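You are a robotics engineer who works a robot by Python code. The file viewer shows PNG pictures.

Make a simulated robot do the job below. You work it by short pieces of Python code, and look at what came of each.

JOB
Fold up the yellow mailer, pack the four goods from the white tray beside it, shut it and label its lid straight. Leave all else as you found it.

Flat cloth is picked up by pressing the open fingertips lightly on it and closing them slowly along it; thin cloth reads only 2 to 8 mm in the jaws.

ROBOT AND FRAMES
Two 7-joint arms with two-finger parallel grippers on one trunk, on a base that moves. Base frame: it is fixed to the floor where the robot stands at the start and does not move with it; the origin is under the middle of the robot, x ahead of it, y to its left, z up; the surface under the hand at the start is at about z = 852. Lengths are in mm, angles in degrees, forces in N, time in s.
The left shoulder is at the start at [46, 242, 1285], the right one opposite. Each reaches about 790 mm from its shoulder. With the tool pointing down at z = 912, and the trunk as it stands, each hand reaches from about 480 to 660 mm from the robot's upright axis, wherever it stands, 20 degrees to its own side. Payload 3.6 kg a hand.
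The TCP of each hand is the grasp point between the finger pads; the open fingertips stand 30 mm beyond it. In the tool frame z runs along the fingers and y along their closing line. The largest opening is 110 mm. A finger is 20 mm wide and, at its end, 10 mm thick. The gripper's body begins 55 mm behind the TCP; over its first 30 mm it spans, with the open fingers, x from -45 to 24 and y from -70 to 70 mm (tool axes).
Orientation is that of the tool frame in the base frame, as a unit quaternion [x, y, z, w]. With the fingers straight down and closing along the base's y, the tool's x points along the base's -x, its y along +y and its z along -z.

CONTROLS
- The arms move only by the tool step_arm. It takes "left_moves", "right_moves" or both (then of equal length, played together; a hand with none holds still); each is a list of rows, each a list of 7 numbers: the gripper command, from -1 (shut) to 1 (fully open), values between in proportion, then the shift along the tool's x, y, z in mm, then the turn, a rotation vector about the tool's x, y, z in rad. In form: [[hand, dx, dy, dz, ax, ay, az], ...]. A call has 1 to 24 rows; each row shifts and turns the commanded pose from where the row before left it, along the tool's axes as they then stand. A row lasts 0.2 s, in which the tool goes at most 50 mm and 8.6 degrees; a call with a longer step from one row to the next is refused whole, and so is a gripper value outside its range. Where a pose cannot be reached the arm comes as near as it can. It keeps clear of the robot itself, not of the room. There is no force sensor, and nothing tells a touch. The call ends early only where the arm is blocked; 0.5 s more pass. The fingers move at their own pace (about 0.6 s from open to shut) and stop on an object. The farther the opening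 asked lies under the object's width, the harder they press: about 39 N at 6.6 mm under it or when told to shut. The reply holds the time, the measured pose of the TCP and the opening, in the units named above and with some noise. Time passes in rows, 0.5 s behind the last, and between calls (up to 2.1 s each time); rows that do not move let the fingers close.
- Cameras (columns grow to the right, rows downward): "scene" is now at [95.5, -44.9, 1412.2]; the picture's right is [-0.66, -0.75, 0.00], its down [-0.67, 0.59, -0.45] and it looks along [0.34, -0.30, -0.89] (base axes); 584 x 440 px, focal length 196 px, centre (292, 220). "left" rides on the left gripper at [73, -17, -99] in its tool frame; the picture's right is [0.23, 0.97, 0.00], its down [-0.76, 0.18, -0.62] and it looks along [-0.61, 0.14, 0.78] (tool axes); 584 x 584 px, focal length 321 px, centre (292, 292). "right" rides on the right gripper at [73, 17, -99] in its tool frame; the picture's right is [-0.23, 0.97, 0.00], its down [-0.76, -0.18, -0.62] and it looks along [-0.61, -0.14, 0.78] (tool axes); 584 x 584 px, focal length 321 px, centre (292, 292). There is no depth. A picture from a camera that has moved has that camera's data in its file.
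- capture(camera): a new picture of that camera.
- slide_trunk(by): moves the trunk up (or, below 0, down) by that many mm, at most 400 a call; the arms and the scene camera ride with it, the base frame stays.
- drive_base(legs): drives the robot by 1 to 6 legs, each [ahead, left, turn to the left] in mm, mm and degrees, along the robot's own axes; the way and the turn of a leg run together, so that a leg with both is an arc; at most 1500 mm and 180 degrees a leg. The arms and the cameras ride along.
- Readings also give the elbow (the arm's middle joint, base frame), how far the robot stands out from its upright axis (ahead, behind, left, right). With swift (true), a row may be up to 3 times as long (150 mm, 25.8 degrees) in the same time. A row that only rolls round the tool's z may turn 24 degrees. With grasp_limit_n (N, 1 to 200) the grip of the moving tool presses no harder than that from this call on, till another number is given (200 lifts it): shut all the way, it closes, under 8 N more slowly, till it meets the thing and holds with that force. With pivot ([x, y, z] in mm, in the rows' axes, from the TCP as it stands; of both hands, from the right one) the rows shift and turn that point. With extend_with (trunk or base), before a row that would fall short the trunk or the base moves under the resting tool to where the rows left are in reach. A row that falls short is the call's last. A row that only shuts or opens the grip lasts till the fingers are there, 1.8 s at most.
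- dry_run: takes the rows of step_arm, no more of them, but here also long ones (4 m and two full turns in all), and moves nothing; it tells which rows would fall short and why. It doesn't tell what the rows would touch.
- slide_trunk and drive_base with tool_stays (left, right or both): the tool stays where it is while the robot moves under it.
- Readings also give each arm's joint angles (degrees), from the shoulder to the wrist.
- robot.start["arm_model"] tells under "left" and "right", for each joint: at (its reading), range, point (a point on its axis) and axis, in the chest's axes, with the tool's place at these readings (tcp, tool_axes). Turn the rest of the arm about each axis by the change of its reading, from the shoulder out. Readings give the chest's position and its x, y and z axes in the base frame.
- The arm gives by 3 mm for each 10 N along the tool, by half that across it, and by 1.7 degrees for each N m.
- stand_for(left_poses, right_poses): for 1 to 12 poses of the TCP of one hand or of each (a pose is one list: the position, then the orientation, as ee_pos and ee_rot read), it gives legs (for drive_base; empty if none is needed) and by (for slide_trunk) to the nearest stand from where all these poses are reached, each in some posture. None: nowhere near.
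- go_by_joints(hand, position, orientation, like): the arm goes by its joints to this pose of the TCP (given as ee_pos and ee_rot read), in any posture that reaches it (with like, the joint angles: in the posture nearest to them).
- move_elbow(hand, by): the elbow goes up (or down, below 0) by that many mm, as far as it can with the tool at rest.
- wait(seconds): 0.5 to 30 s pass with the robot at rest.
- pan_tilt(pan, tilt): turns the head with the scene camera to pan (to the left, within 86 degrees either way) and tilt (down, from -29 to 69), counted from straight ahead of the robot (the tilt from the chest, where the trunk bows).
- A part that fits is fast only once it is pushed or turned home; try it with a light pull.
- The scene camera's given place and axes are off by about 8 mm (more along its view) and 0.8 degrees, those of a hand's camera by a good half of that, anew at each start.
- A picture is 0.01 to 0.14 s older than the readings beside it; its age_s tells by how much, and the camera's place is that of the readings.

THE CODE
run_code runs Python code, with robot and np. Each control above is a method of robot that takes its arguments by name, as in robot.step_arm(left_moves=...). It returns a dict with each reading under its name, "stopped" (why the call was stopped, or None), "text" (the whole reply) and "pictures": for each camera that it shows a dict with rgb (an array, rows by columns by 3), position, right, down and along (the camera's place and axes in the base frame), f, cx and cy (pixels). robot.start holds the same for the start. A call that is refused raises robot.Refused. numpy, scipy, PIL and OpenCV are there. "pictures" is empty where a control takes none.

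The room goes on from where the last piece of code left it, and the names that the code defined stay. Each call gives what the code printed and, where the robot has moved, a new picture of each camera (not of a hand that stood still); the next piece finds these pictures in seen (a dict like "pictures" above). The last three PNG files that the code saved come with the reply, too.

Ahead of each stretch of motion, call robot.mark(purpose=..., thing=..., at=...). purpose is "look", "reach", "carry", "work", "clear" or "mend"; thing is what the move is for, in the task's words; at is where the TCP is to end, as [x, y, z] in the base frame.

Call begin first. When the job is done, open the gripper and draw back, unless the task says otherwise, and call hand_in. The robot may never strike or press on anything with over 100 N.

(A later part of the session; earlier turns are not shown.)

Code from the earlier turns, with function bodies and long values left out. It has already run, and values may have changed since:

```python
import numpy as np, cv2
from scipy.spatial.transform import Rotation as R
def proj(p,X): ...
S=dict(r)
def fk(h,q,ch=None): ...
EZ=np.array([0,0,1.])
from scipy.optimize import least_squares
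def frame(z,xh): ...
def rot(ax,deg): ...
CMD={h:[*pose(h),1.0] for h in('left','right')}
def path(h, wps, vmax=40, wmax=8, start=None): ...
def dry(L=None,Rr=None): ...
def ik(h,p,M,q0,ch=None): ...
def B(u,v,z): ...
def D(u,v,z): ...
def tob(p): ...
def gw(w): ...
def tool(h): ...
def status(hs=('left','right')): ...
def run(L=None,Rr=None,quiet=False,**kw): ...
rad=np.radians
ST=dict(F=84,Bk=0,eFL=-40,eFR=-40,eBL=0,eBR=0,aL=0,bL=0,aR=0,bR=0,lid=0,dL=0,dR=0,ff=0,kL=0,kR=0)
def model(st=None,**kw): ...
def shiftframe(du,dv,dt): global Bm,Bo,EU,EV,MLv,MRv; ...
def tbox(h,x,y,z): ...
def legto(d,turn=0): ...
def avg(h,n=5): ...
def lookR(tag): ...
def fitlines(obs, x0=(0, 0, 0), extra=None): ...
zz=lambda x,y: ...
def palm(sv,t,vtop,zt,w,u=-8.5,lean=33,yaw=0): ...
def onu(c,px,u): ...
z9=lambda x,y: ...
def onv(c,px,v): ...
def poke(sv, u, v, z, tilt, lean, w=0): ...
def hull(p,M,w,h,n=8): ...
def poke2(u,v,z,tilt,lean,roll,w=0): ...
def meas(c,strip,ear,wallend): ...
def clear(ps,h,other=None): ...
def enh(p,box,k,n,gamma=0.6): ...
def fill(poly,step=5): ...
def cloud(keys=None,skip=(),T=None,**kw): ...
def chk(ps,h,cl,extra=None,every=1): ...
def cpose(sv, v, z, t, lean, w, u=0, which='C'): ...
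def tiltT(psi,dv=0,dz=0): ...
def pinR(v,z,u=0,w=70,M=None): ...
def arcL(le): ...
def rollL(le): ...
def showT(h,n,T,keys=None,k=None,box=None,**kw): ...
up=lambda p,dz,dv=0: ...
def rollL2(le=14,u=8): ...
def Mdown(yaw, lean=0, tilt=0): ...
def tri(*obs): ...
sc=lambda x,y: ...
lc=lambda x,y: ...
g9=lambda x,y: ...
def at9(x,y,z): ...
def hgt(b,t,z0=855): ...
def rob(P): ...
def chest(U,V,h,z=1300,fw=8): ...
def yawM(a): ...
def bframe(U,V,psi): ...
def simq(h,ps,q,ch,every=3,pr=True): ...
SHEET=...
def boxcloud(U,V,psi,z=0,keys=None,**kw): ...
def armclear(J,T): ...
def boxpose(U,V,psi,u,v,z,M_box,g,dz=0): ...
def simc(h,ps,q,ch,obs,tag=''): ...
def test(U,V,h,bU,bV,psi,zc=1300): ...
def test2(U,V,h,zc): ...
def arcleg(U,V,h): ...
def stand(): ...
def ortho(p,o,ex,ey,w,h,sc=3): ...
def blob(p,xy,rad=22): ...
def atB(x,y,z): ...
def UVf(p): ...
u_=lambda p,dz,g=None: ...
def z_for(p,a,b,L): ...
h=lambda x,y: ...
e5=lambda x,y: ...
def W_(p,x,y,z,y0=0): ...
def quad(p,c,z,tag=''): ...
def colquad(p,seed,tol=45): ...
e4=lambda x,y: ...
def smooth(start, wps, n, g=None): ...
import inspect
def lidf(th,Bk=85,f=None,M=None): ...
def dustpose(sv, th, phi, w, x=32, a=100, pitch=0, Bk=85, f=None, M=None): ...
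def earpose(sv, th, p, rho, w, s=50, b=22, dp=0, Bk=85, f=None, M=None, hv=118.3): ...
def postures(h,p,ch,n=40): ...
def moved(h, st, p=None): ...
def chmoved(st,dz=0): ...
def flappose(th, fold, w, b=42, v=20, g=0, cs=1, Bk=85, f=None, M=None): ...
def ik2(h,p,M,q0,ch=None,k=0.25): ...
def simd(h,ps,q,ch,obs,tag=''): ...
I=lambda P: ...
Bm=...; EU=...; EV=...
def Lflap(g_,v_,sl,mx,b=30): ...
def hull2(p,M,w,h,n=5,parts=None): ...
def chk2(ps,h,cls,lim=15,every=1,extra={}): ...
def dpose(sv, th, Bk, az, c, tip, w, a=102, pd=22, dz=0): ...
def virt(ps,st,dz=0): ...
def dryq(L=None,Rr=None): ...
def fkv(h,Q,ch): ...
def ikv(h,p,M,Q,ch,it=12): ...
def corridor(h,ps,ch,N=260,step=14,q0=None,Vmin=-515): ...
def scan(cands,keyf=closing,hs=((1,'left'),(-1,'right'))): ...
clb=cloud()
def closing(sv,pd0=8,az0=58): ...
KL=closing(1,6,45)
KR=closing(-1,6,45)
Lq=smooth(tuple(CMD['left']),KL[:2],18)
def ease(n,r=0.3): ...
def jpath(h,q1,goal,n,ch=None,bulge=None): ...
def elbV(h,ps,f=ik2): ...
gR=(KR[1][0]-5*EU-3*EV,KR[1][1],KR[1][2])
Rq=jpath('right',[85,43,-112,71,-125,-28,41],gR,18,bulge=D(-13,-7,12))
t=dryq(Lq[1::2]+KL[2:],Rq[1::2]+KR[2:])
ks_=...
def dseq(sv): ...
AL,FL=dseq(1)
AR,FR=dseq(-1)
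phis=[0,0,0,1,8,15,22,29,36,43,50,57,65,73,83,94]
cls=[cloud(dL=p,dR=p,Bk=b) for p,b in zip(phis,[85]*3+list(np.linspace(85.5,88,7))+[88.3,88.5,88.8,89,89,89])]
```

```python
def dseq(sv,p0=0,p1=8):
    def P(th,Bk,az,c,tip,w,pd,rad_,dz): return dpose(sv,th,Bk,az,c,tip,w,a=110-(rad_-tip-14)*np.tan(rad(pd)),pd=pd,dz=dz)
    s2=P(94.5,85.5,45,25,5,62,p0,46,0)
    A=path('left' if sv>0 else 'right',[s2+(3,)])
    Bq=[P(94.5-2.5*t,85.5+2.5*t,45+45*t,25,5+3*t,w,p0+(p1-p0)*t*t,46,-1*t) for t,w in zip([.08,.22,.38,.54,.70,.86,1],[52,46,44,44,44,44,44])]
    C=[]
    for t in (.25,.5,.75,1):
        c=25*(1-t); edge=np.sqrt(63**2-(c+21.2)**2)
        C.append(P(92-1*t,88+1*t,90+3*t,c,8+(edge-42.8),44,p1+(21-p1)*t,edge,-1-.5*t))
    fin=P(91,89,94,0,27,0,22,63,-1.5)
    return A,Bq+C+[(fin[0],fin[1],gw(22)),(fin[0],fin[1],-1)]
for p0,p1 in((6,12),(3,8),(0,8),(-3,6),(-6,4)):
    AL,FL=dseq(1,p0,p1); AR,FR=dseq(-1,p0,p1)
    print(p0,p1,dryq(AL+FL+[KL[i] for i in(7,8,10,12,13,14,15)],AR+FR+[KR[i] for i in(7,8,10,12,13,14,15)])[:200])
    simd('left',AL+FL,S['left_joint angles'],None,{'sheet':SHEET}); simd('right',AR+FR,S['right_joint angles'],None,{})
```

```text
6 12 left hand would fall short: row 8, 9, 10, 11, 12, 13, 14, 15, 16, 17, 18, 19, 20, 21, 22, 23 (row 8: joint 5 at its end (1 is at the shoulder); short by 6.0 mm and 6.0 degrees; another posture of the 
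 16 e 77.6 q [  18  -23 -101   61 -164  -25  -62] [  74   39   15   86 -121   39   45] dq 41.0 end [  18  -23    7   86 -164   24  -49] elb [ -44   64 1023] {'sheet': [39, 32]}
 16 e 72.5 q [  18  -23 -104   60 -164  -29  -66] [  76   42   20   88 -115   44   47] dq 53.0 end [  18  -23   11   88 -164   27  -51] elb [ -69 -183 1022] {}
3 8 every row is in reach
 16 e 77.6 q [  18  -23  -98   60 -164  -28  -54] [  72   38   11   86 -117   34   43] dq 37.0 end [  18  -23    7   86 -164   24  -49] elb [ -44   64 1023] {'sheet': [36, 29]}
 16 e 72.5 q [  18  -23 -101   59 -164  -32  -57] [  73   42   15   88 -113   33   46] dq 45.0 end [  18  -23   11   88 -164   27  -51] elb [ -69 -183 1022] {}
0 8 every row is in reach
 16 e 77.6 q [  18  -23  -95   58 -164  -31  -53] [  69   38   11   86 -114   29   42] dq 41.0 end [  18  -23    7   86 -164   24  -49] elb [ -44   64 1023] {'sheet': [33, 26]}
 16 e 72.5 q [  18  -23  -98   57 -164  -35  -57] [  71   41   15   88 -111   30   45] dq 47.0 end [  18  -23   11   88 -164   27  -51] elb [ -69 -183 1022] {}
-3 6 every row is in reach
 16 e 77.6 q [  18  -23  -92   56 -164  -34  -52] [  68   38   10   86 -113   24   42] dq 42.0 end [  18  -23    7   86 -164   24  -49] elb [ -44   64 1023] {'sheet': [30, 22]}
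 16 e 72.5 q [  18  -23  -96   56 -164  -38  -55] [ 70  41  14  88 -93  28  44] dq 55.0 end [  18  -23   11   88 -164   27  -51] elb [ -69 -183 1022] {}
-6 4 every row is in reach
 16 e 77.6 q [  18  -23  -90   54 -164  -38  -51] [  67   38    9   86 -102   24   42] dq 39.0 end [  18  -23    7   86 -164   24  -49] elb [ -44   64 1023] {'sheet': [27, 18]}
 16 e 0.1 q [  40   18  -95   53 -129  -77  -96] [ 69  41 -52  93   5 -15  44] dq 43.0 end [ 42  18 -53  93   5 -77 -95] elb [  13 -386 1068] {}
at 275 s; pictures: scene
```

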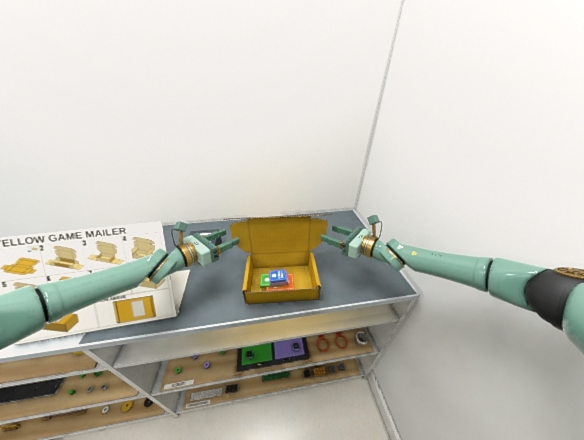

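```python
def qelb(h,dz):
    q=np.array(S[h+'_joint angles']); p,M,_,_=fk(h,q); z0=fk(h,q)[2][3][2]
    for i in range(200):
        pp,MM,pts,axs=fk(h,q); J=np.vstack([np.cross(axs,pp-pts).T,200*axs.T]); N=np.linalg.svd(J)[2][-1]
        if abs(pts[3][2]-z0)>=abs(dz): break
        s=np.sign(fk(h,q+N)[2][3][2]-pts[3][2])*np.sign(dz); q,e,_=ik(h,p,M,q+s*N)
    return q
for dz in(40,70,100):
  for p0,p1 in((0,8),(4,10)):
    AL,FL=dseq(1,p0,p1); AR,FR=dseq(-1,p0,p1)
    for h_,ps in(('left',AL+FL),('right',AR+FR)):
        q=qelb(h_,dz); fine=path(h_,ps,vmax=6,wmax=2)
        simd(h_,fine,q,None,{'sheet':SHEET} if h_=='left' else {},f'{dz} {p0} {h_} {q.round().astype(int)}')
```

```text
40 0 left [  81   40 -114   73 -105  -30   29] 45 e 0.1 q [  54   20 -112   58 -111  -82  -80] [ 80  39 -70  90  12 -17  37] dq 13.0 end [ 54  20 -70  90  12 -82 -80] elb [ 116  248 1108] {'sheet': [33, 26]}
40 0 right [  84   42 -120   74 -103  -35   33] 48 e 0.1 q [  54   25 -118   58 -113  -81  -79] [ 83  42 -71  93  13 -17  41] dq 12.0 end [ 54  25 -71  93  13 -81 -79] elb [  43 -418 1115] {}
40 4 left [  81   40 -114   73 -105  -30   29] 45 e 0.2 q [  57   21 -113   60 -113  -83  -75] [ 80  39 -75  90  15 -10  38] dq 22.0 end [ 57  21 -75  90  15 -83 -75] elb [ 125  252 1122] {'sheet': [37, 30]}
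40 4 right [  84   42 -120   74 -103  -35   33] 48 e 0.2 q [  58   26 -118   60 -115  -82  -75] [ 83  42 -75  93  15 -10  42] dq 21.0 end [ 58  26 -75  93  15 -82 -75] elb [  50 -422 1128] {}
70 0 left [  89   36 -130   73  -88  -40   27] 45 e 0.2 q [  55   20 -126   58 -107  -83  -78] [ 87  36 -72  90  13 -20  36] dq 11.0 end [ 55  20 -72  90  13 -83 -78] elb [ 119  250 1114] {'sheet': [33, 26]}
70 0 right [  93   37 -137   74  -86  -46   31] 48 e 0.2 q [  55   25 -132   58 -111  -81  -78] [ 90  38 -72  93  14 -19  41] dq 11.0 end [ 55  25 -72  93  14 -81 -78] elb [  45 -419 1119] {}
70 4 left [  89   36 -130   73  -88  -40   27] 45 e 0.2 q [  58   21 -126   60 -109  -83  -75] [ 87  36 -76  90  15 -13  37] dq 16.0 end [ 58  21 -76  90  15 -83 -75] elb [ 126  252 1125] {'sheet': [37, 30]}
70 4 right [  93   37 -137   74  -86  -46   31] 48 e 0.2 q [  58   26 -133   60 -113  -82  -75] [ 90  38 -76  93  16 -12  42] dq 18.0 end [ 58  26 -76  93  16 -82 -75] elb [  51 -423 1129] {}
100 0 left [  97   28 -148   73  -71  -52   30] 45 e 0.2 q [  56   21 -143   58 -102  -83  -76] [ 94  34 -74  90  14 -23  35] dq 10.0 end [ 56  21 -74  90  14 -83 -76] elb [ 123  251 1119] {'sheet': [33, 26]}
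100 0 right [  97   31 -150   74  -73  -54   33] 48 e 0.2 q [  56   25 -143   58 -109  -81  -77] [ 94  37 -73  93  14 -20  40] dq 11.0 end [ 56  25 -73  93  14 -81 -77] elb [  46 -420 1121] {}
100 4 left [  97   28 -148   73  -71  -52   30] 45 e 0.2 q [  59   21 -143   60 -104  -84  -73] [ 94  35 -77  90  16 -17  36] dq 13.0 end [ 59  21 -77  90  16 -84 -73] elb [ 129  253 1128] {'sheet': [37, 30]}
100 4 right [  97   31 -150   74  -73  -54   33] 48 e 0.2 q [  58   26 -143   60 -111  -82  -74] [ 94  38 -76  93  16 -13  41] dq 16.0 end [ 58  26 -76  93  16 -82 -74] elb [  51 -423 1131] {}
at 275 s; pictures: none, as the robot has not moved
```

```python
for p0,p1 in((3,8),(0,8),(0,4),(-3,4)):
    AL,FL=dseq(1,p0,p1); AR,FR=dseq(-1,p0,p1)
    for h_,ps in(('left',AL+FL),('right',AR+FR)):
        fine=path(h_,ps,vmax=4,wmax=1.2)
        simd(h_,fine,S[h_+'_joint angles'],None,{},f'{p0} {p1} {h_}')
```

```text
3 8 left 74 e 0.2 q [  54   20 -105   60 -134  -82  -79] [ 75  41 -70  90  12  -9  42] dq 14.0 end [ 54  20 -70  90  12 -82 -79] elb [ 116  248 1109] {}
3 8 right 74 e 0.2 q [  54   25 -107   59 -131  -81  -79] [ 76  44 -71  93  14 -10  43] dq 11.0 end [ 54  25 -71  93  14 -81 -79] elb [  43 -418 1116] {}
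0 8 left 74 e 0.2 q [  52   19 -103   58 -134  -82  -81] [ 73  41 -68  90  11 -14  42] dq 8.0 end [ 52  19 -68  90  11 -82 -81] elb [ 112  246 1102] {}
0 8 right 74 e 0.2 q [  53   24 -105   58 -131  -81  -80] [ 74  44 -69  93  13 -16  43] dq 8.0 end [ 53  24 -69  93  13 -81 -80] elb [  41 -416 1111] {}
0 4 left 78 e 0.2 q [  50   19 -103   58 -134  -82  -84] [ 73  41 -65  90  10 -15  42] dq 8.0 end [ 50  19 -65  90  10 -82 -84] elb [ 107  243 1096] {}
0 4 right 78 e 0.2 q [  51   24 -105   58 -131  -80  -83] [ 74  44 -66  93  12 -16  43] dq 7.0 end [ 51  24 -67  93  12 -80 -82] elb [  36 -412 1104] {}
-3 4 left 78 e 0.2 q [  49   18 -101   56 -134  -81  -85] [ 72  41 -63  90   9 -20  42] dq 6.0 end [ 49  18 -63  90   9 -81 -85] elb [ 103  241 1091] {}
-3 4 right 78 e 0.2 q [  49   23 -103   56 -130  -80  -84] [ 73  44 -65  93  11 -21  43] dq 6.0 end [ 50  23 -65  93  11 -80 -84] elb [  34 -410 1100] {}
at 275 s; pictures: none, as the robot has not moved
```

```python
def dseq(sv,p0=-1,p1=6):
    def P(th,Bk,az,c,tip,w,pd,rad_,dz): return dpose(sv,th,Bk,az,c,tip,w,a=110-(rad_-tip-14)*np.tan(rad(pd)),pd=pd,dz=dz)
    s2=P(94.5,85.5,45,25,5,62,p0,46,0)
    A=path('left' if sv>0 else 'right',[s2+(3,)])
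    Bq=[P(94.5-2.5*t,85.5+2.5*t,45+45*t,25,5+3*t,w,p0+(p1-p0)*t*t,46,-1*t) for t,w in zip([.05,.13,.22,.32,.43,.55,.69,.84,1],[54,48]+[44]*7)]
    C=[]
    for t in (.25,.5,.75,1):
        c=25*(1-t); edge=np.sqrt(63**2-(c+21.2)**2)
        C.append(P(92-1*t,88+1*t,90+3*t,c,8+(edge-42.8),44,p1+(21-p1)*t,edge,-1-.5*t))
    fin=P(91,89,94,0,27,0,22,63,-1.5)
    return A,Bq+C+[(fin[0],fin[1],gw(22)),(fin[0],fin[1],-1)]
AL,FL=dseq(1); AR,FR=dseq(-1)
t=dryq(AL+FL+[KL[i] for i in(7,8,10,12,14,15)],AR+FR+[KR[i] for i in(7,8,10,12,14,15)]); print(t[:200])
if t.startswith('every'):
    run(AL,AR)
    t=dryq(FL+[KL[i] for i in(7,8,10,12,14,15)],FR+[KR[i] for i in(7,8,10,12,14,15)]); print(t[:200])
    showT('left','a.png',I,keys=ks_,box=(0,0,584,440),k=2)
    showT('right','b.png',I,keys=ks_,box=(0,0,584,440),k=2)
```

```text
every row is in reach
left tcp [ 82.6 149.2 185.9] err [-1.2 -0.8  1.3] rd [-2.   0.2  0.8] ang 0.1 w 62.1 elb [ 133.  296. 1161.] q [  66   31  -87   58 -136  -29   45]
right tcp [  82.4 -148.4  183. ] err [-1.4  1.6 -1.7] rd [-0.7  0.3 -0.7] ang 0.4 w 61.8 elb [  53. -460. 1174.] q [  68   33  -93   57 -131  -34   47]
every row is in reach
at 277 s; pictures: scene, right, left, a.png, b.png
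```

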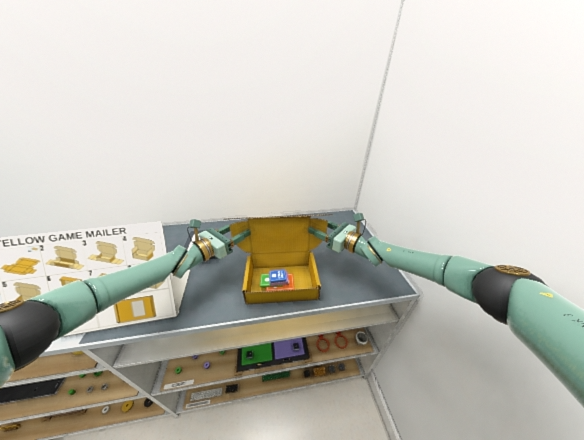

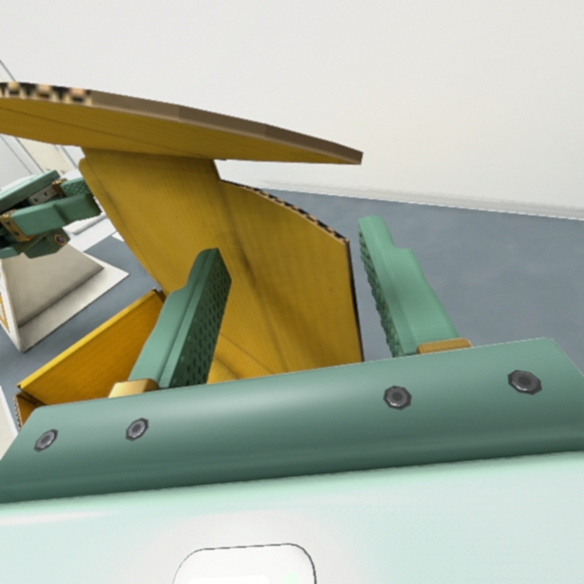

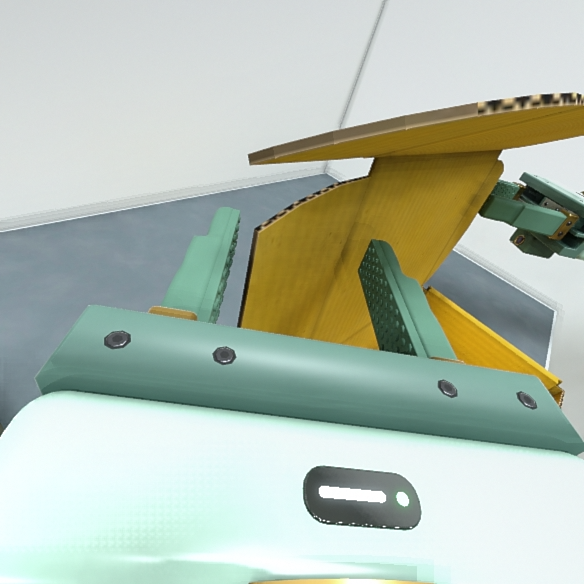

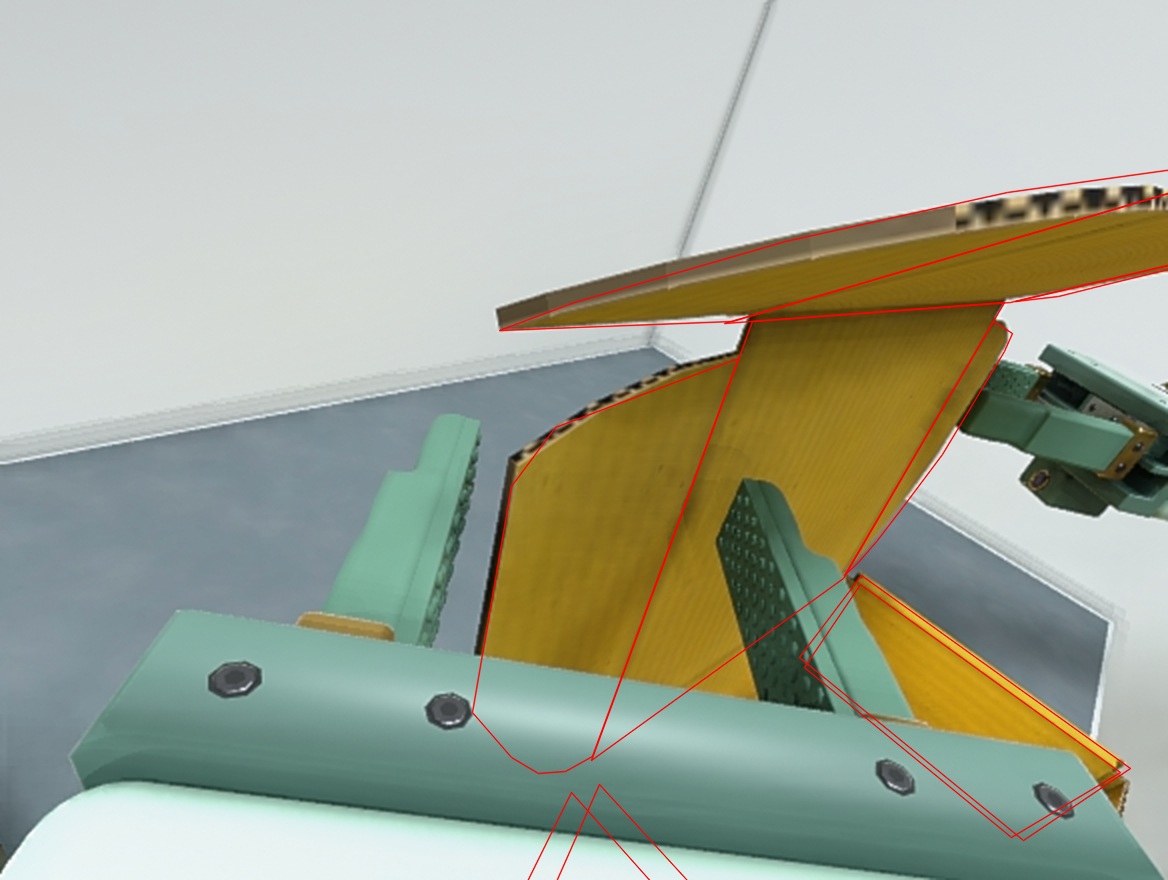

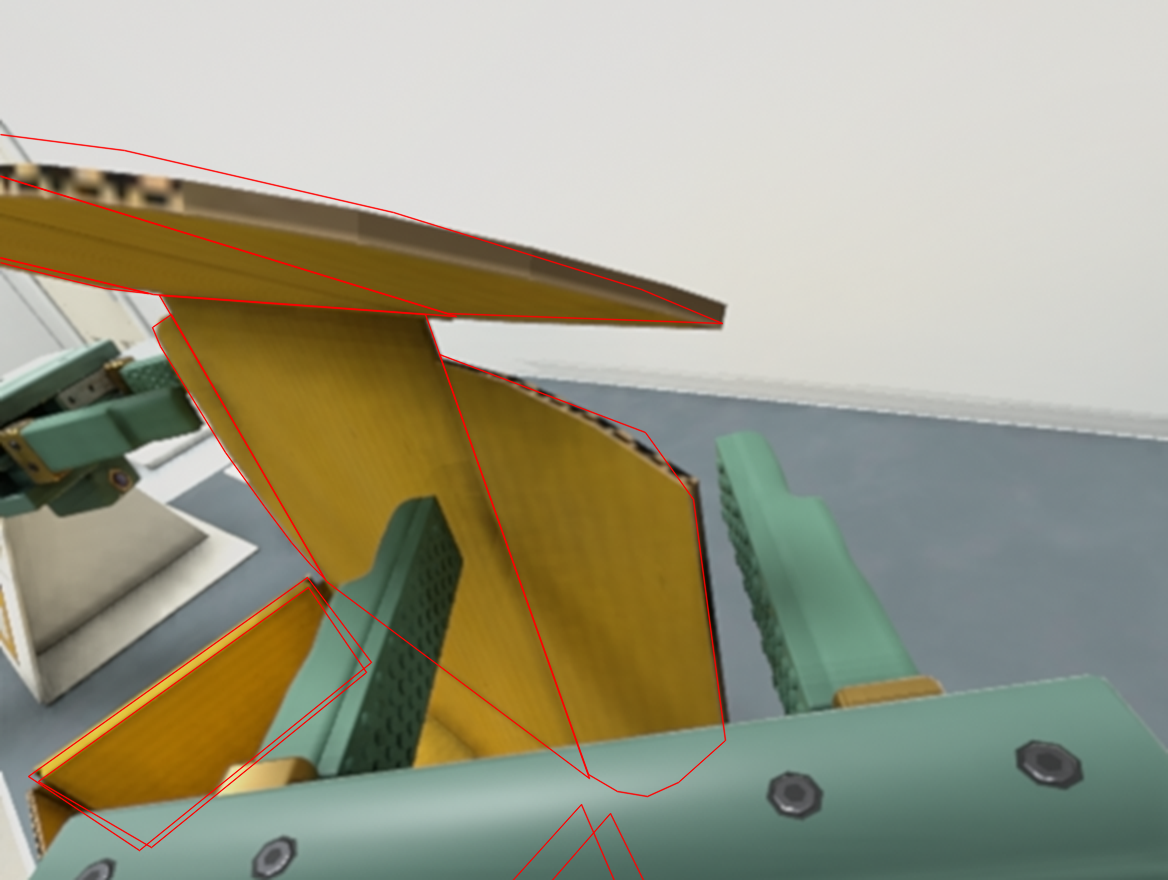

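```python
robot.mark(purpose="work",thing="the mailer's side flaps",at=[float(x) for x in FL[-1][0]])
run(FL,FR)
kk=dict(Bk=89,dL=94,dR=94)
showT('left','a.png',I,keys=ks_,box=(0,0,584,440),k=2,**kk)
showT('right','b.png',I,keys=ks_,box=(0,0,584,440),k=2,**kk)
showT('scene','c.png',I,box=(210,170,380,330),k=6,keys=['base','lid','dL','dR','F'],**kk)
```

```text
left tcp [ 21.  103.5 181.9] err [-2.9 -0.1  0.9] rd [-0.8 -0.4  1.2] ang 0.2 w 2.3 elb [ 107.  243. 1096.] q [ 51  19 -66  91  11 -82 -83]
right tcp [  24.6 -103.   181.1] err [0.7 0.6 0.1] rd [-1.1  1.3 -0.4] ang 0.3 w 2.1 elb [  40. -417. 1116.] q [ 54  24 -70  93  14 -81 -80]
at 281 s; pictures: scene, right, left, a.png, b.png, c.png
```

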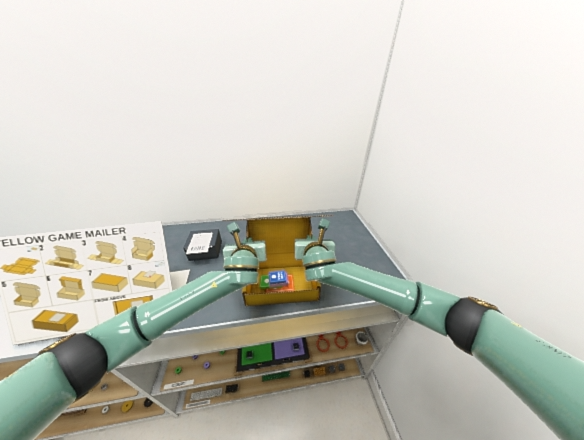

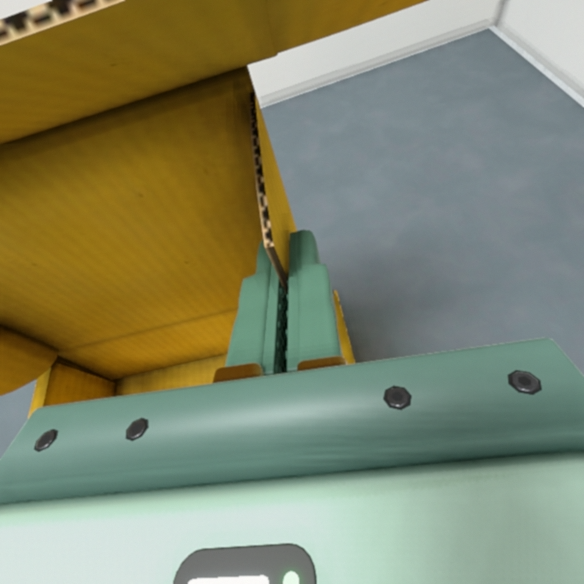

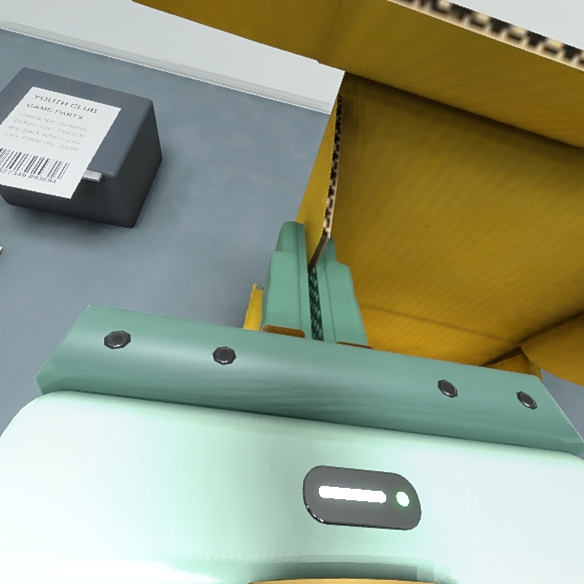

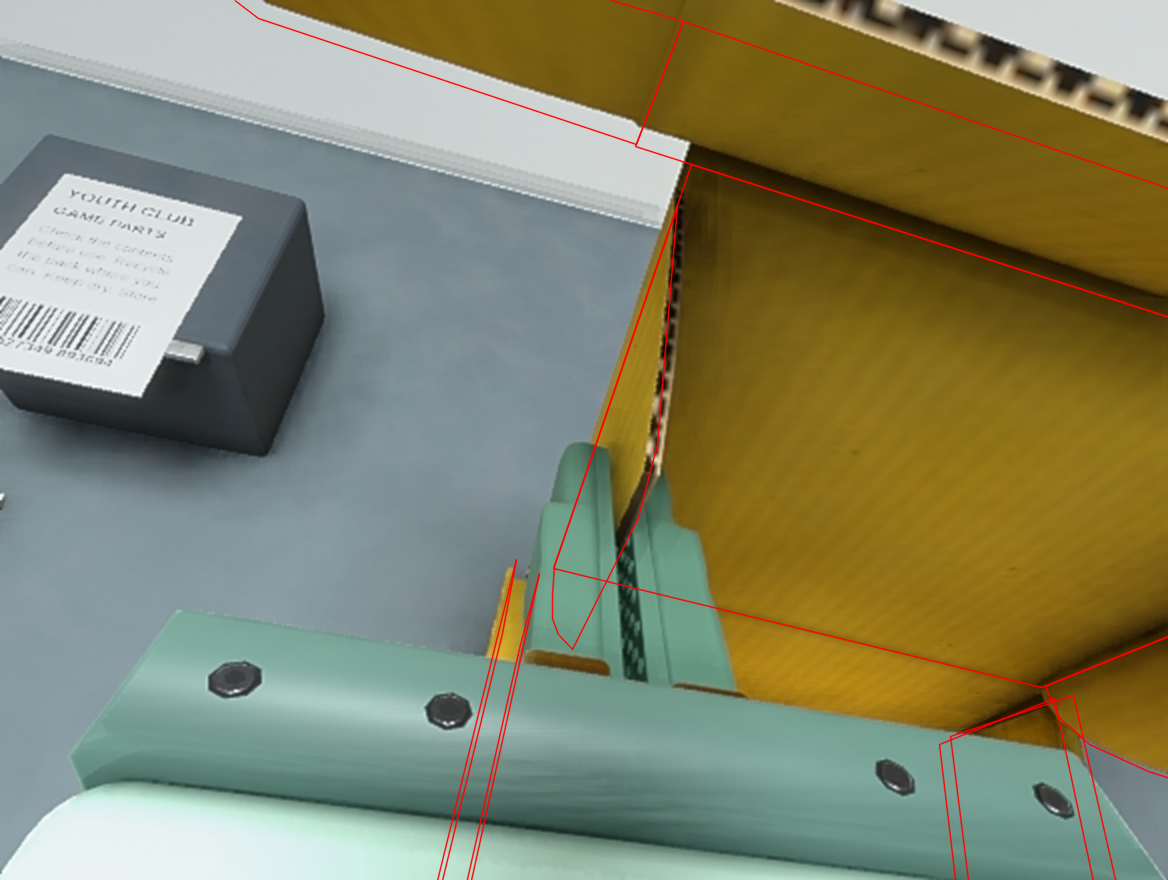

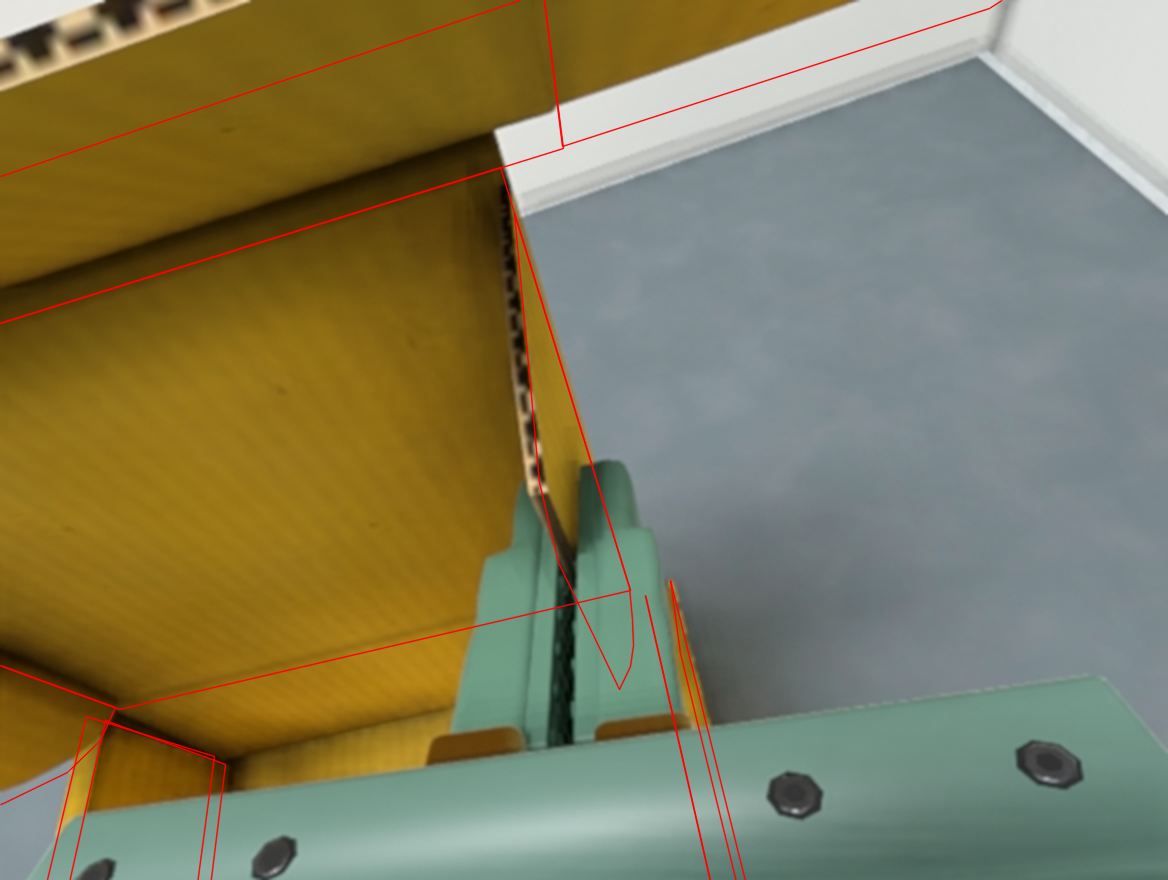

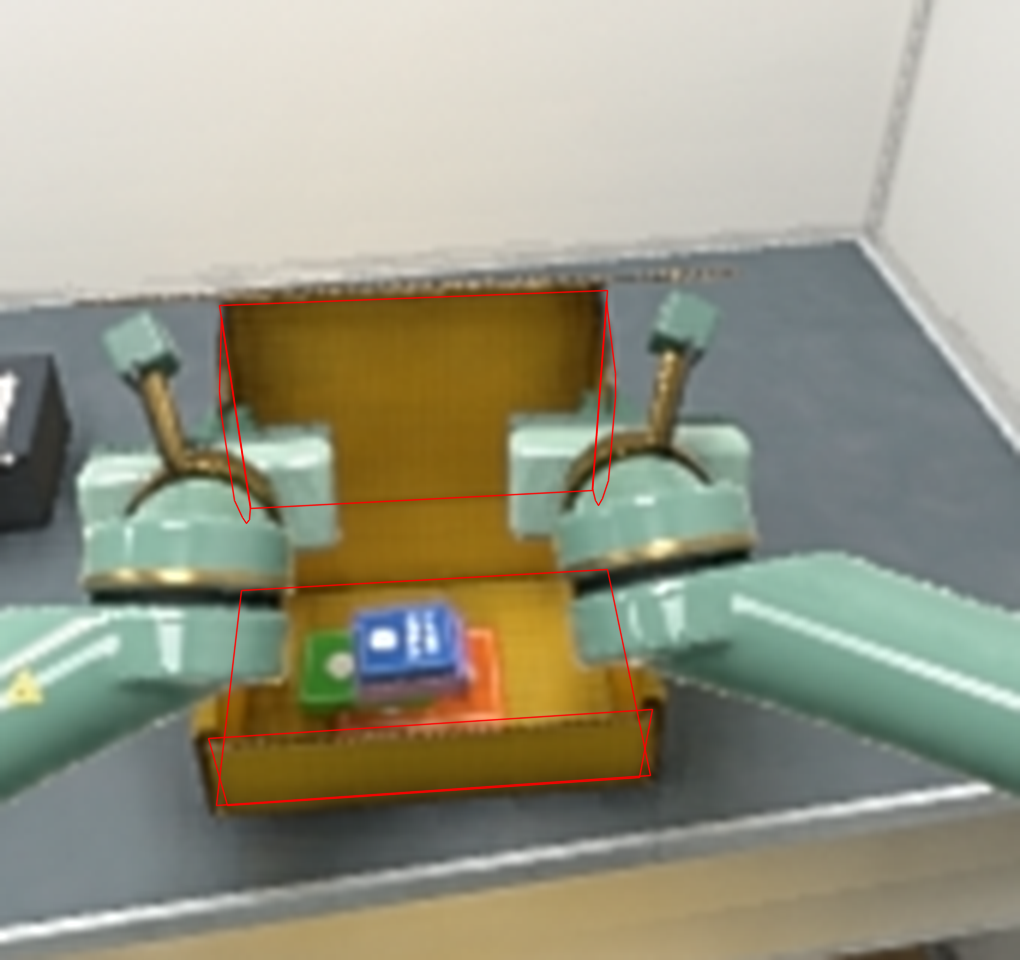

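```python
def pulldown(h,tot=46,follow=23,n=10):
    p0,M0,g=CMD[h]; Hh=B(76,0,74.3); c0=p0+10*M0[:,2]; out=[]
    for t in ease(n,0.25):
        d=tot*t; c=Hh+rot(EV,-d)@(c0-Hh)-1.0*t*EZ
        x=d/follow; a=follow*(x/(1+x**6)**(1/6))
        M=rot(EV,-a)@M0; out.append((c-10*M[:,2],M,g))
    return out
PL=pulldown('left'); PR=pulldown('right')
print([tob(p[0]).round() for p in PL[::3]], (Bm.T@PL[-1][1][:,2]).round(2))
Tsh=lambda P:np.array(P)-7*EU
cls=[cloud(T=Tsh,dL=94,dR=94,Bk=85,lid=46*t,skip=('dL',)) for t in ease(10,0.25)]
chk2(PL,'left',cls,lim=25,every=3)
if dry(PL,PR):
    robot.mark(purpose="work",thing="the mailer's lid",at=[float(x) for x in PL[-1][0]])
    run(PL,PR)
    kk=dict(Bk=85,lid=46,dL=94,dR=94)
    showT('left','a.png',Tsh,keys=ks_+['F'],box=(0,0,584,440),k=2,**kk)
    showT('right','b.png',Tsh,keys=ks_+['F'],box=(0,0,584,440),k=2,**kk)
    showT('scene','c.png',Tsh,box=(210,170,380,330),k=6,keys=['base','lid','ff','kL','kR'],**kk)
```

```text
[array([ 22., 104., 180.]), array([ -5., 104., 161.]), array([-29., 104., 133.]), array([-38., 104., 114.])] [ 1.    0.06 -0.  ]
0 [ 22 104 180] w 0 tbl 160 {}
3 [ -5 104 161] w 0 tbl 123 {}
6 [-29 104 133] w 0 tbl 88 {'bar:F': 15, 'bar:iL': 15, 'bar:eFL': 16, 'bar:oL': 16}
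9 [-38 104 114] w 0 tbl 69 {'bar:F': 7, 'bar:eFL': 9, 'bar:oL': 16, 'bar:iL': 18, 'cam:ff': 23, 'cam:kL': 24}
dry 10 every row is in reach
left tcp [-41.3 103.6 118.5] err [-3.5 -0.   4.6] rd [-3.7 -1.4  5.3] ang 1.4 w 2.3 elb [  51.  251. 1046.] q [ 38  20 -75  85 -35 -80 -52]
right tcp [ -40.7 -101.6  117.9] err [-3.   2.   4.1] rd [-3.8  1.2  4. ] ang 1.9 w 2.1 elb [ -11. -408. 1056.] q [ 39  24 -78  87 -33 -81 -49]
at 284 s; pictures: scene, right, left, a.png, b.png, c.png
```

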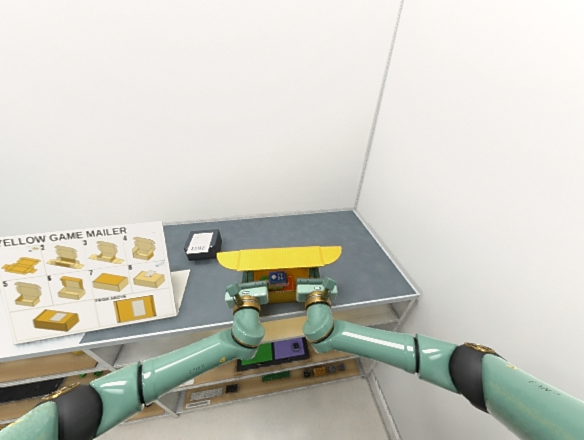

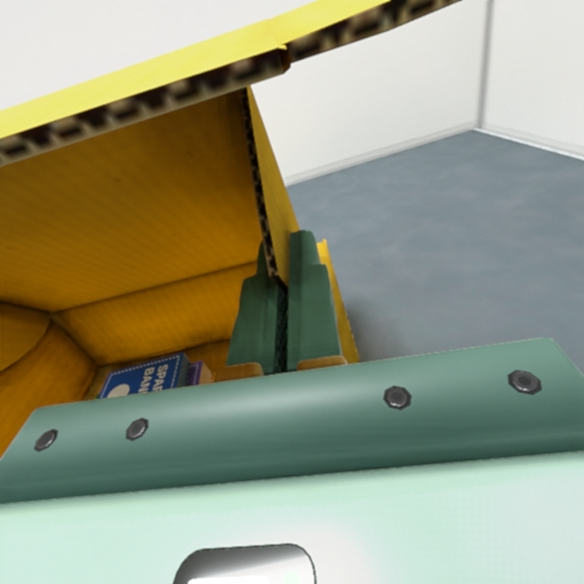

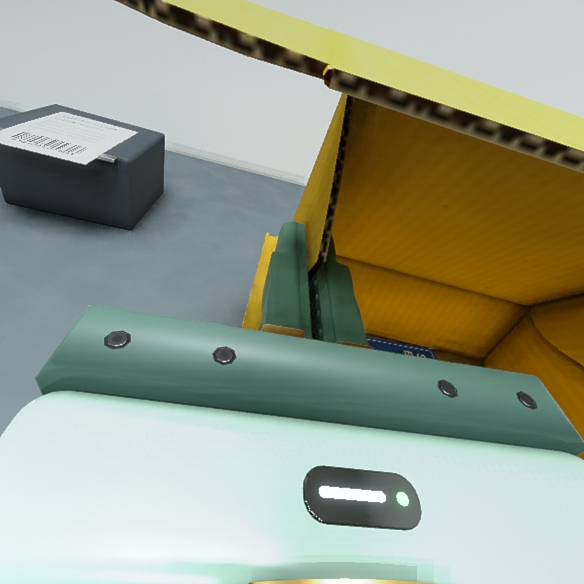

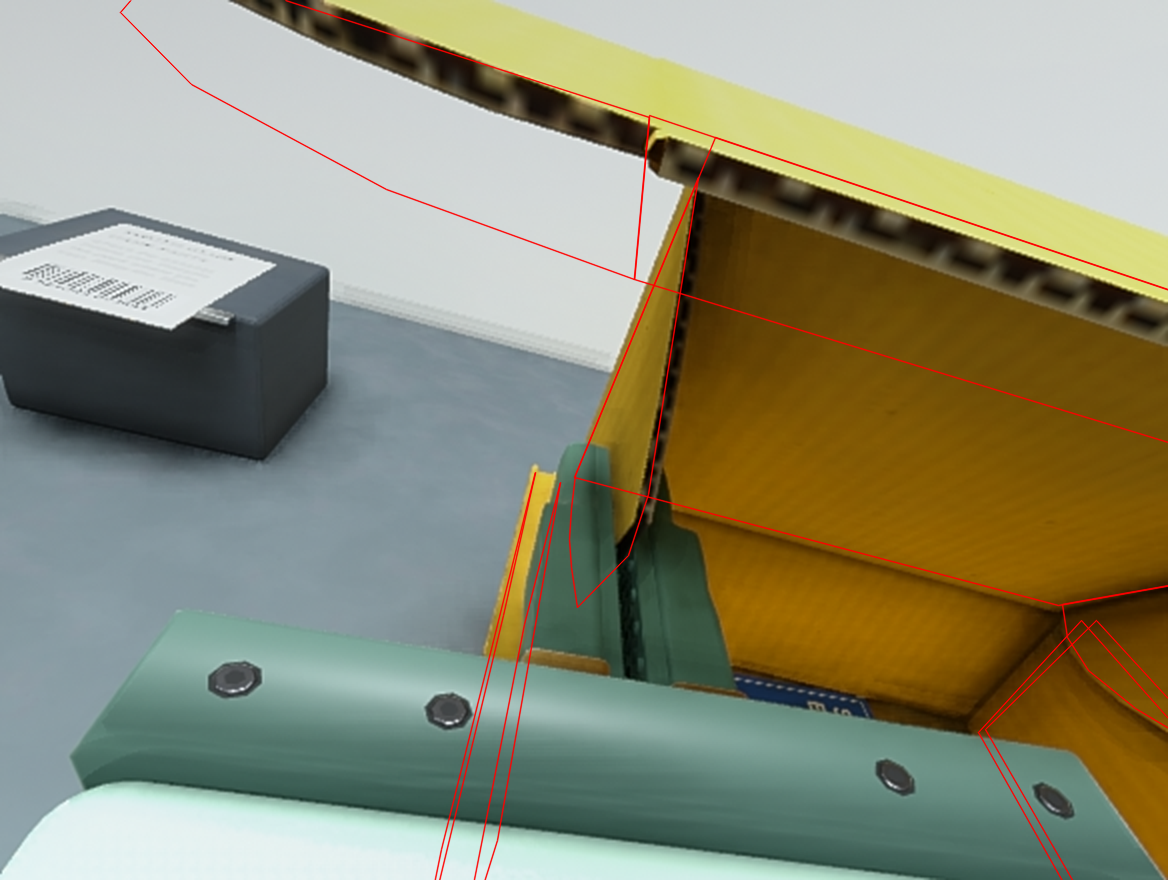

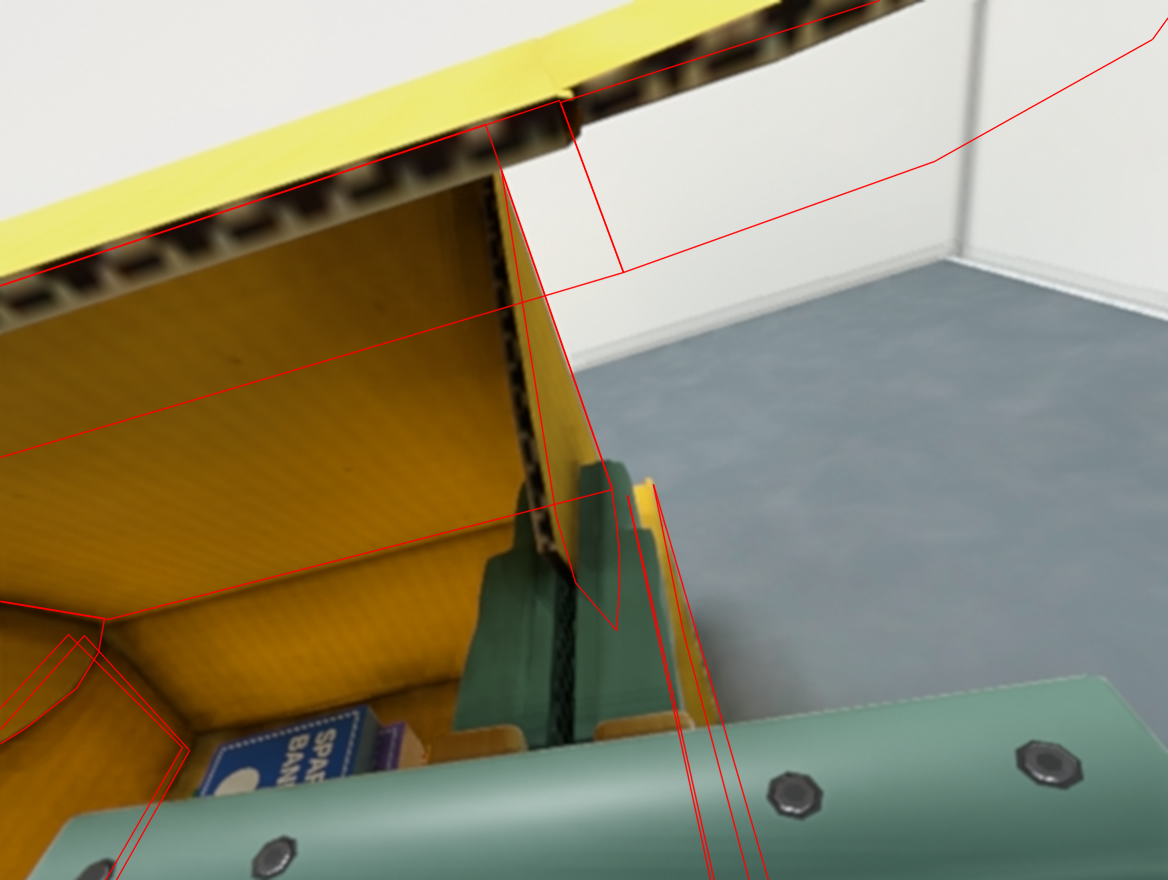

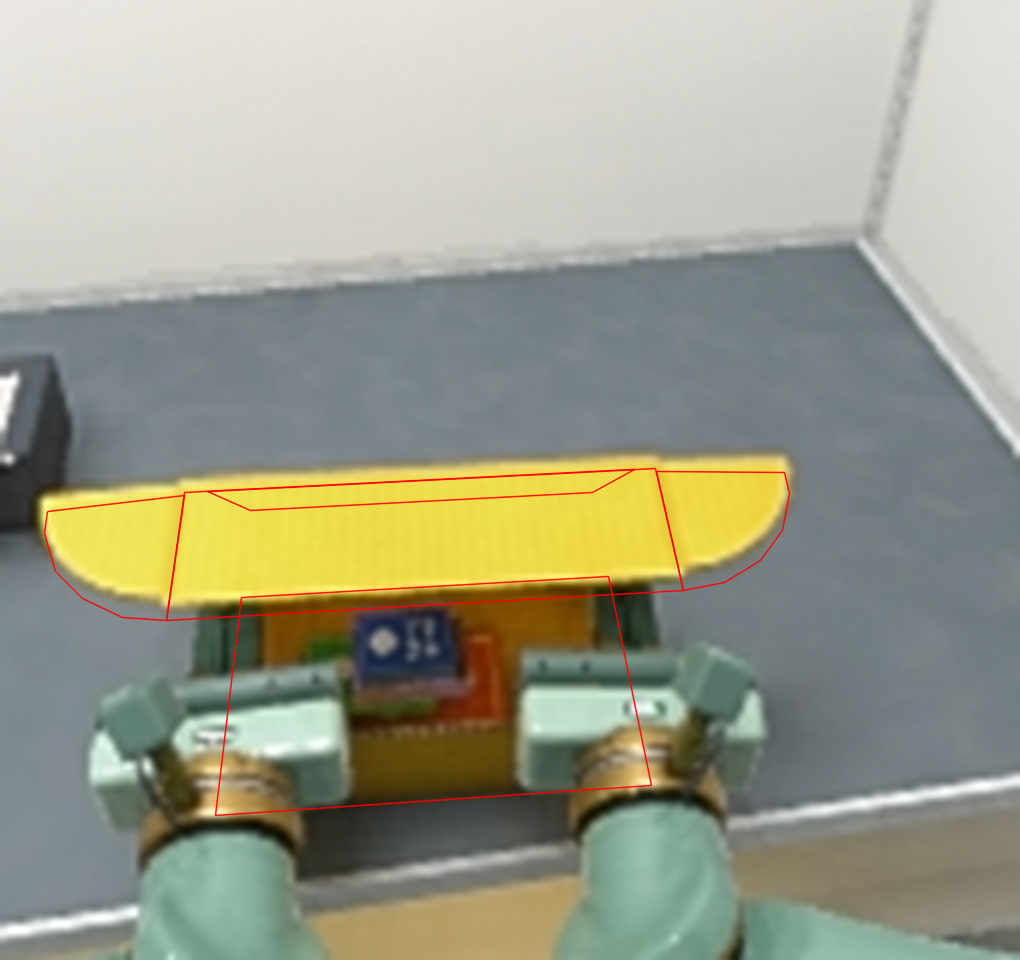

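```python
def land(x):
    du,dv,dy,Bk,th,p=x[:6]; Ll=x[6] if len(x)>6 else 154; Lf=x[7] if len(x)>7 else 72
    Q=rot(EZ,dy)@Bm; o=B(du,dv,0); f=lambda u,v,z:o+Q@np.array([u,v,z]); eu,ev=Q[:,0],Q[:,1]
    H,r,n,_,_=lidf(th,Bk,f,Q); C=H+Ll*r; rf=-eu*np.cos(rad(p))+EZ*np.sin(rad(p)); up=eu*np.sin(rad(p))+EZ*np.cos(rad(p))
    d={}
    for sv,m in((1,'L'),(-1,'R')):
        d['hinge'+m]=H+sv*107*ev+1.3*n; d['floor'+m]=f(75,sv*108.85,2.7); d['owb'+m]=f(77.7,sv*122.6,75.5); d['owf'+m]=f(-77.7,sv*122.6,75.5)
        d['crease'+m]=C+sv*119*ev+1.3*up; d['free'+m]=C+sv*119*ev+Lf*rf; d['tip'+m]=C+sv*183*ev+6*rf+1.3*up
        d['bf'+m]=f(-77.7,sv*122.6,0); d['bb'+m]=f(77.7,sv*122.6,0)
    return d
def fitbox(obs,x0,prior=(20,20,5,5,20,20,1.5,1.5)):
    x0=np.array(x0,float); pr_=np.array(prior[:len(x0)])
    def f(x):
        d=land(x); o=[]
        for c_,k,px,sg in obs:
            dist=np.linalg.norm(d[k]-c_['position']); o+=list((proj(c_,d[k])-px)*dist/c_['f']/sg)
        return np.r_[o,(x-x0)/pr_]
    s=least_squares(f,x0); print('fit',s.x.round(1)); print({o[1]+str(i):tuple((s.fun[2*i:2*i+2]*o[3]).round(1).tolist()) for i,o in enumerate(obs)}); return s.x
cL,cR,cS=avg('left',3),avg('right',3),avg('scene',3)
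h2=lambda x,y:np.array([x,y])/2; s6=lambda x,y:np.array([x,y])/6+[210,170]
obs=[(cL,'freeL',h2(655,155),1),(cL,'creaseL',h2(660,58),1),(cL,'owbL',h2(534,465),1),(cL,'hingeR',h2(1062,608),1.5),(cL,'floorR',h2(965,727),2),
     (cR,'freeR',h2(576,116),1),(cR,'creaseR',h2(540,38),1),(cR,'owbR',h2(652,479),1),(cR,'hingeL',h2(103,624),1.5),(cR,'floorL',h2(190,730),2),
     (cS,'creaseL',s6(181,481),3),(cS,'creaseR',s6(657,457),3),(cS,'tipL',s6(40,497),3),(cS,'tipR',s6(791,458),3)]
X=fitbox(obs,[-7,0,0,87,52,-5,154,72])
```

```text
fit [ -4.7   0.7  -0.1  88.9  51.5  -6.1 155.4  72. ]
{'freeL0': (-0.4, -0.3), 'creaseL1': (-0.9, -0.2), 'owbL2': (0.4, 0.6), 'hingeR3': (-1.1, 1.8), 'floorR4': (-0.4, -2.6), 'freeR5': (0.5, 0.1), 'creaseR6': (0.5, 0.1), 'owbR7': (-0.6, 0.4), 'hingeL8': (0.6, 0.8), 'floorL9': (6.8, 5.4), 'creaseL10': (-0.5, -0.7), 'creaseR11': (-0.6, -0.4), 'tipL12': (2.6, -0.6), 'tipR13': (-4.5, 0.5)}
at 284 s; pictures: none, as the robot has not moved
```

```python
shiftframe(X[0],X[1],X[2]); LL=155.4
src=inspect.getsource(model).replace('154','LL'); exec(src)
LOCK=[(0,2),(67,6),(65,20),(56,41),(40,57),(20,67),(0,70)]
ST.update(Bk=89,lid=39.5,ff=57.6,dL=91,dR=91)
def earpose(sv,th,p,rho,w,s=45,b=28,dp=0,Bk=89,hv=118.3,du=0,dv=0,dz=0):
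    H,r,n,ev,eu=lidf(th,Bk); C=H+LL*r
    rf=-eu*np.cos(rad(p))+EZ*np.sin(rad(p)); nf=-eu*np.sin(rad(p))-EZ*np.cos(rad(p))
    d=sv*ev*np.cos(rad(rho))+nf*np.sin(rad(rho))
    c=C+sv*hv*ev+s*d+(b+12)*rf+du*eu+dv*ev+dz*EZ
    z=-rf*np.cos(rad(dp))-d*np.sin(rad(dp))
    return (c-18*z,frame(z,-d),gw(w))
def regrip(sv,th=51.5,p=-6.1,n=16):
    h='left' if sv>0 else 'right'; p0,M0,_=CMD[h]; E=earpose(sv,th,p,0,36)
    Mi=lambda t:R.from_rotvec(t*R.from_matrix(E[1]@M0.T).as_rotvec()).as_matrix()@M0
    w=[(p0+D(-32,0,3),M0,gw(16)),(p0+D(-68,sv*6,10),Mi(.15),gw(18)),(E[0]+D(-48,-sv*14,-30),Mi(.62),gw(30)),(E[0]+D(-34,sv*8,-4),E[1],gw(36)),E]
    return [(p0,M0,gw(16))]+smooth((p0,M0,gw(16)),w,n)
GL=regrip(1,n=17); clb=cloud(); RH=np.concatenate(list(hull2(*tool('right'),2,'right').values()))
chk2(GL,'left',clb,lim=20,extra={'R':RH}); print(dryq(GL,None)[:200])
```

```text
max step 22 deg 9.6
0 [-33 103 114] w 16 tbl 69 {'f-:dL': 4, 'bar:F': 10, 'f+:dL': 10, 'bar:eFL': 12, 'bar:oL': 19}
1 [-36 103 114] w 16 tbl 69 {'f-:dL': 4, 'f+:dL': 10, 'bar:F': 13, 'bar:eFL': 15}
2 [-45 103 115] w 16 tbl 70 {'f-:dL': 5, 'f+:dL': 10}
3 [-59 103 116] w 16 tbl 71 {'f-:dL': 6, 'f+:dL': 10}
4 [-78 104 119] w 17 tbl 94 {'f-:dL': 8, 'f+:dL': 9}
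5 [-100  108  123] w 18 tbl 108 {'f+:dL': 19}
6 [-115  115  130] w 20 tbl 110 {}
7 [-122  124  138] w 23 tbl 113 {}
8 [-124  133  146] w 26 tbl 118 {}
9 [-124  143  155] w 28 tbl 122 {'f-:kL': 18}
10 [-126  154  164] w 31 tbl 128 {'f-:kL': 18}
11 [-128  164  172] w 32 tbl 135 {}
12 [-126  170  179] w 34 tbl 141 {}
13 [-117  172  184] w 35 tbl 145 {}
14 [-102  170  187] w 36 tbl 146 {'f+:kL': 18, 'f-:kL': 18}
15 [-89 166 189] w 36 tbl 126 {'f+:kL': 18, 'f-:kL': 18}
16 [-80 164 190] w 36 tbl 126 {'f+:kL': 18, 'f-:kL': 18}
17 [-77 163 190] w 36 tbl 126 {'f+:kL': 18, 'f-:kL': 18}
every row is in reach
at 284 s; pictures: scene
```

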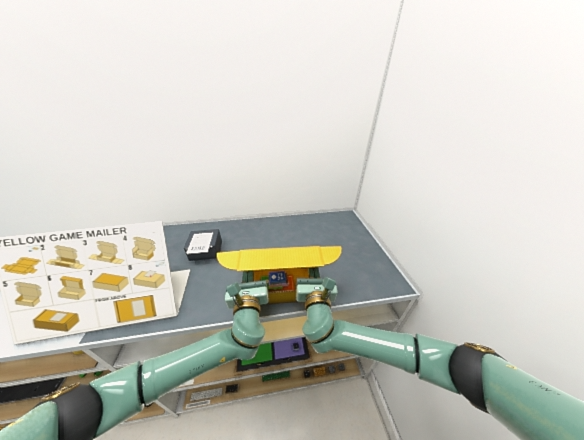

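```python
GL=regrip(1,n=20)
if dry(GL,None):
    robot.mark(purpose="reach",thing="the mailer's left lock ear",at=[float(x) for x in GL[-1][0]])
    run(GL,None); status(['right'])
    showT('left','a.png',I,keys=ks_+['F'],box=(0,0,584,440),k=2)
    showT('right','b.png',I,keys=ks_+['F'],box=(0,0,584,440),k=2)
    showT('scene','c.png',I,box=(200,200,370,350),k=6,keys=['base','ff','kL','kR'])
```

```text
max step 19 deg 8.1
dry 21 every row is in reach
left tcp [-77.6 163.4 189.6] err [-0.9  0.1 -0.3] rd [-0.7  0.1  0.3] ang 0.3 w 35.9 elb [  86.  342. 1126.] q [  54   38  -96  109  -21  -97 -132]
right tcp [ -34.2 -102.8  118. ] err [-1.3  1.5  4.2] rd [-2.   1.9  3.3] ang 1.6 w 2.0 elb [ -14. -407. 1059.] q [ 39  24 -78  87 -33 -81 -49]
at 289 s; pictures: scene, left, a.png, b.png, c.png
```

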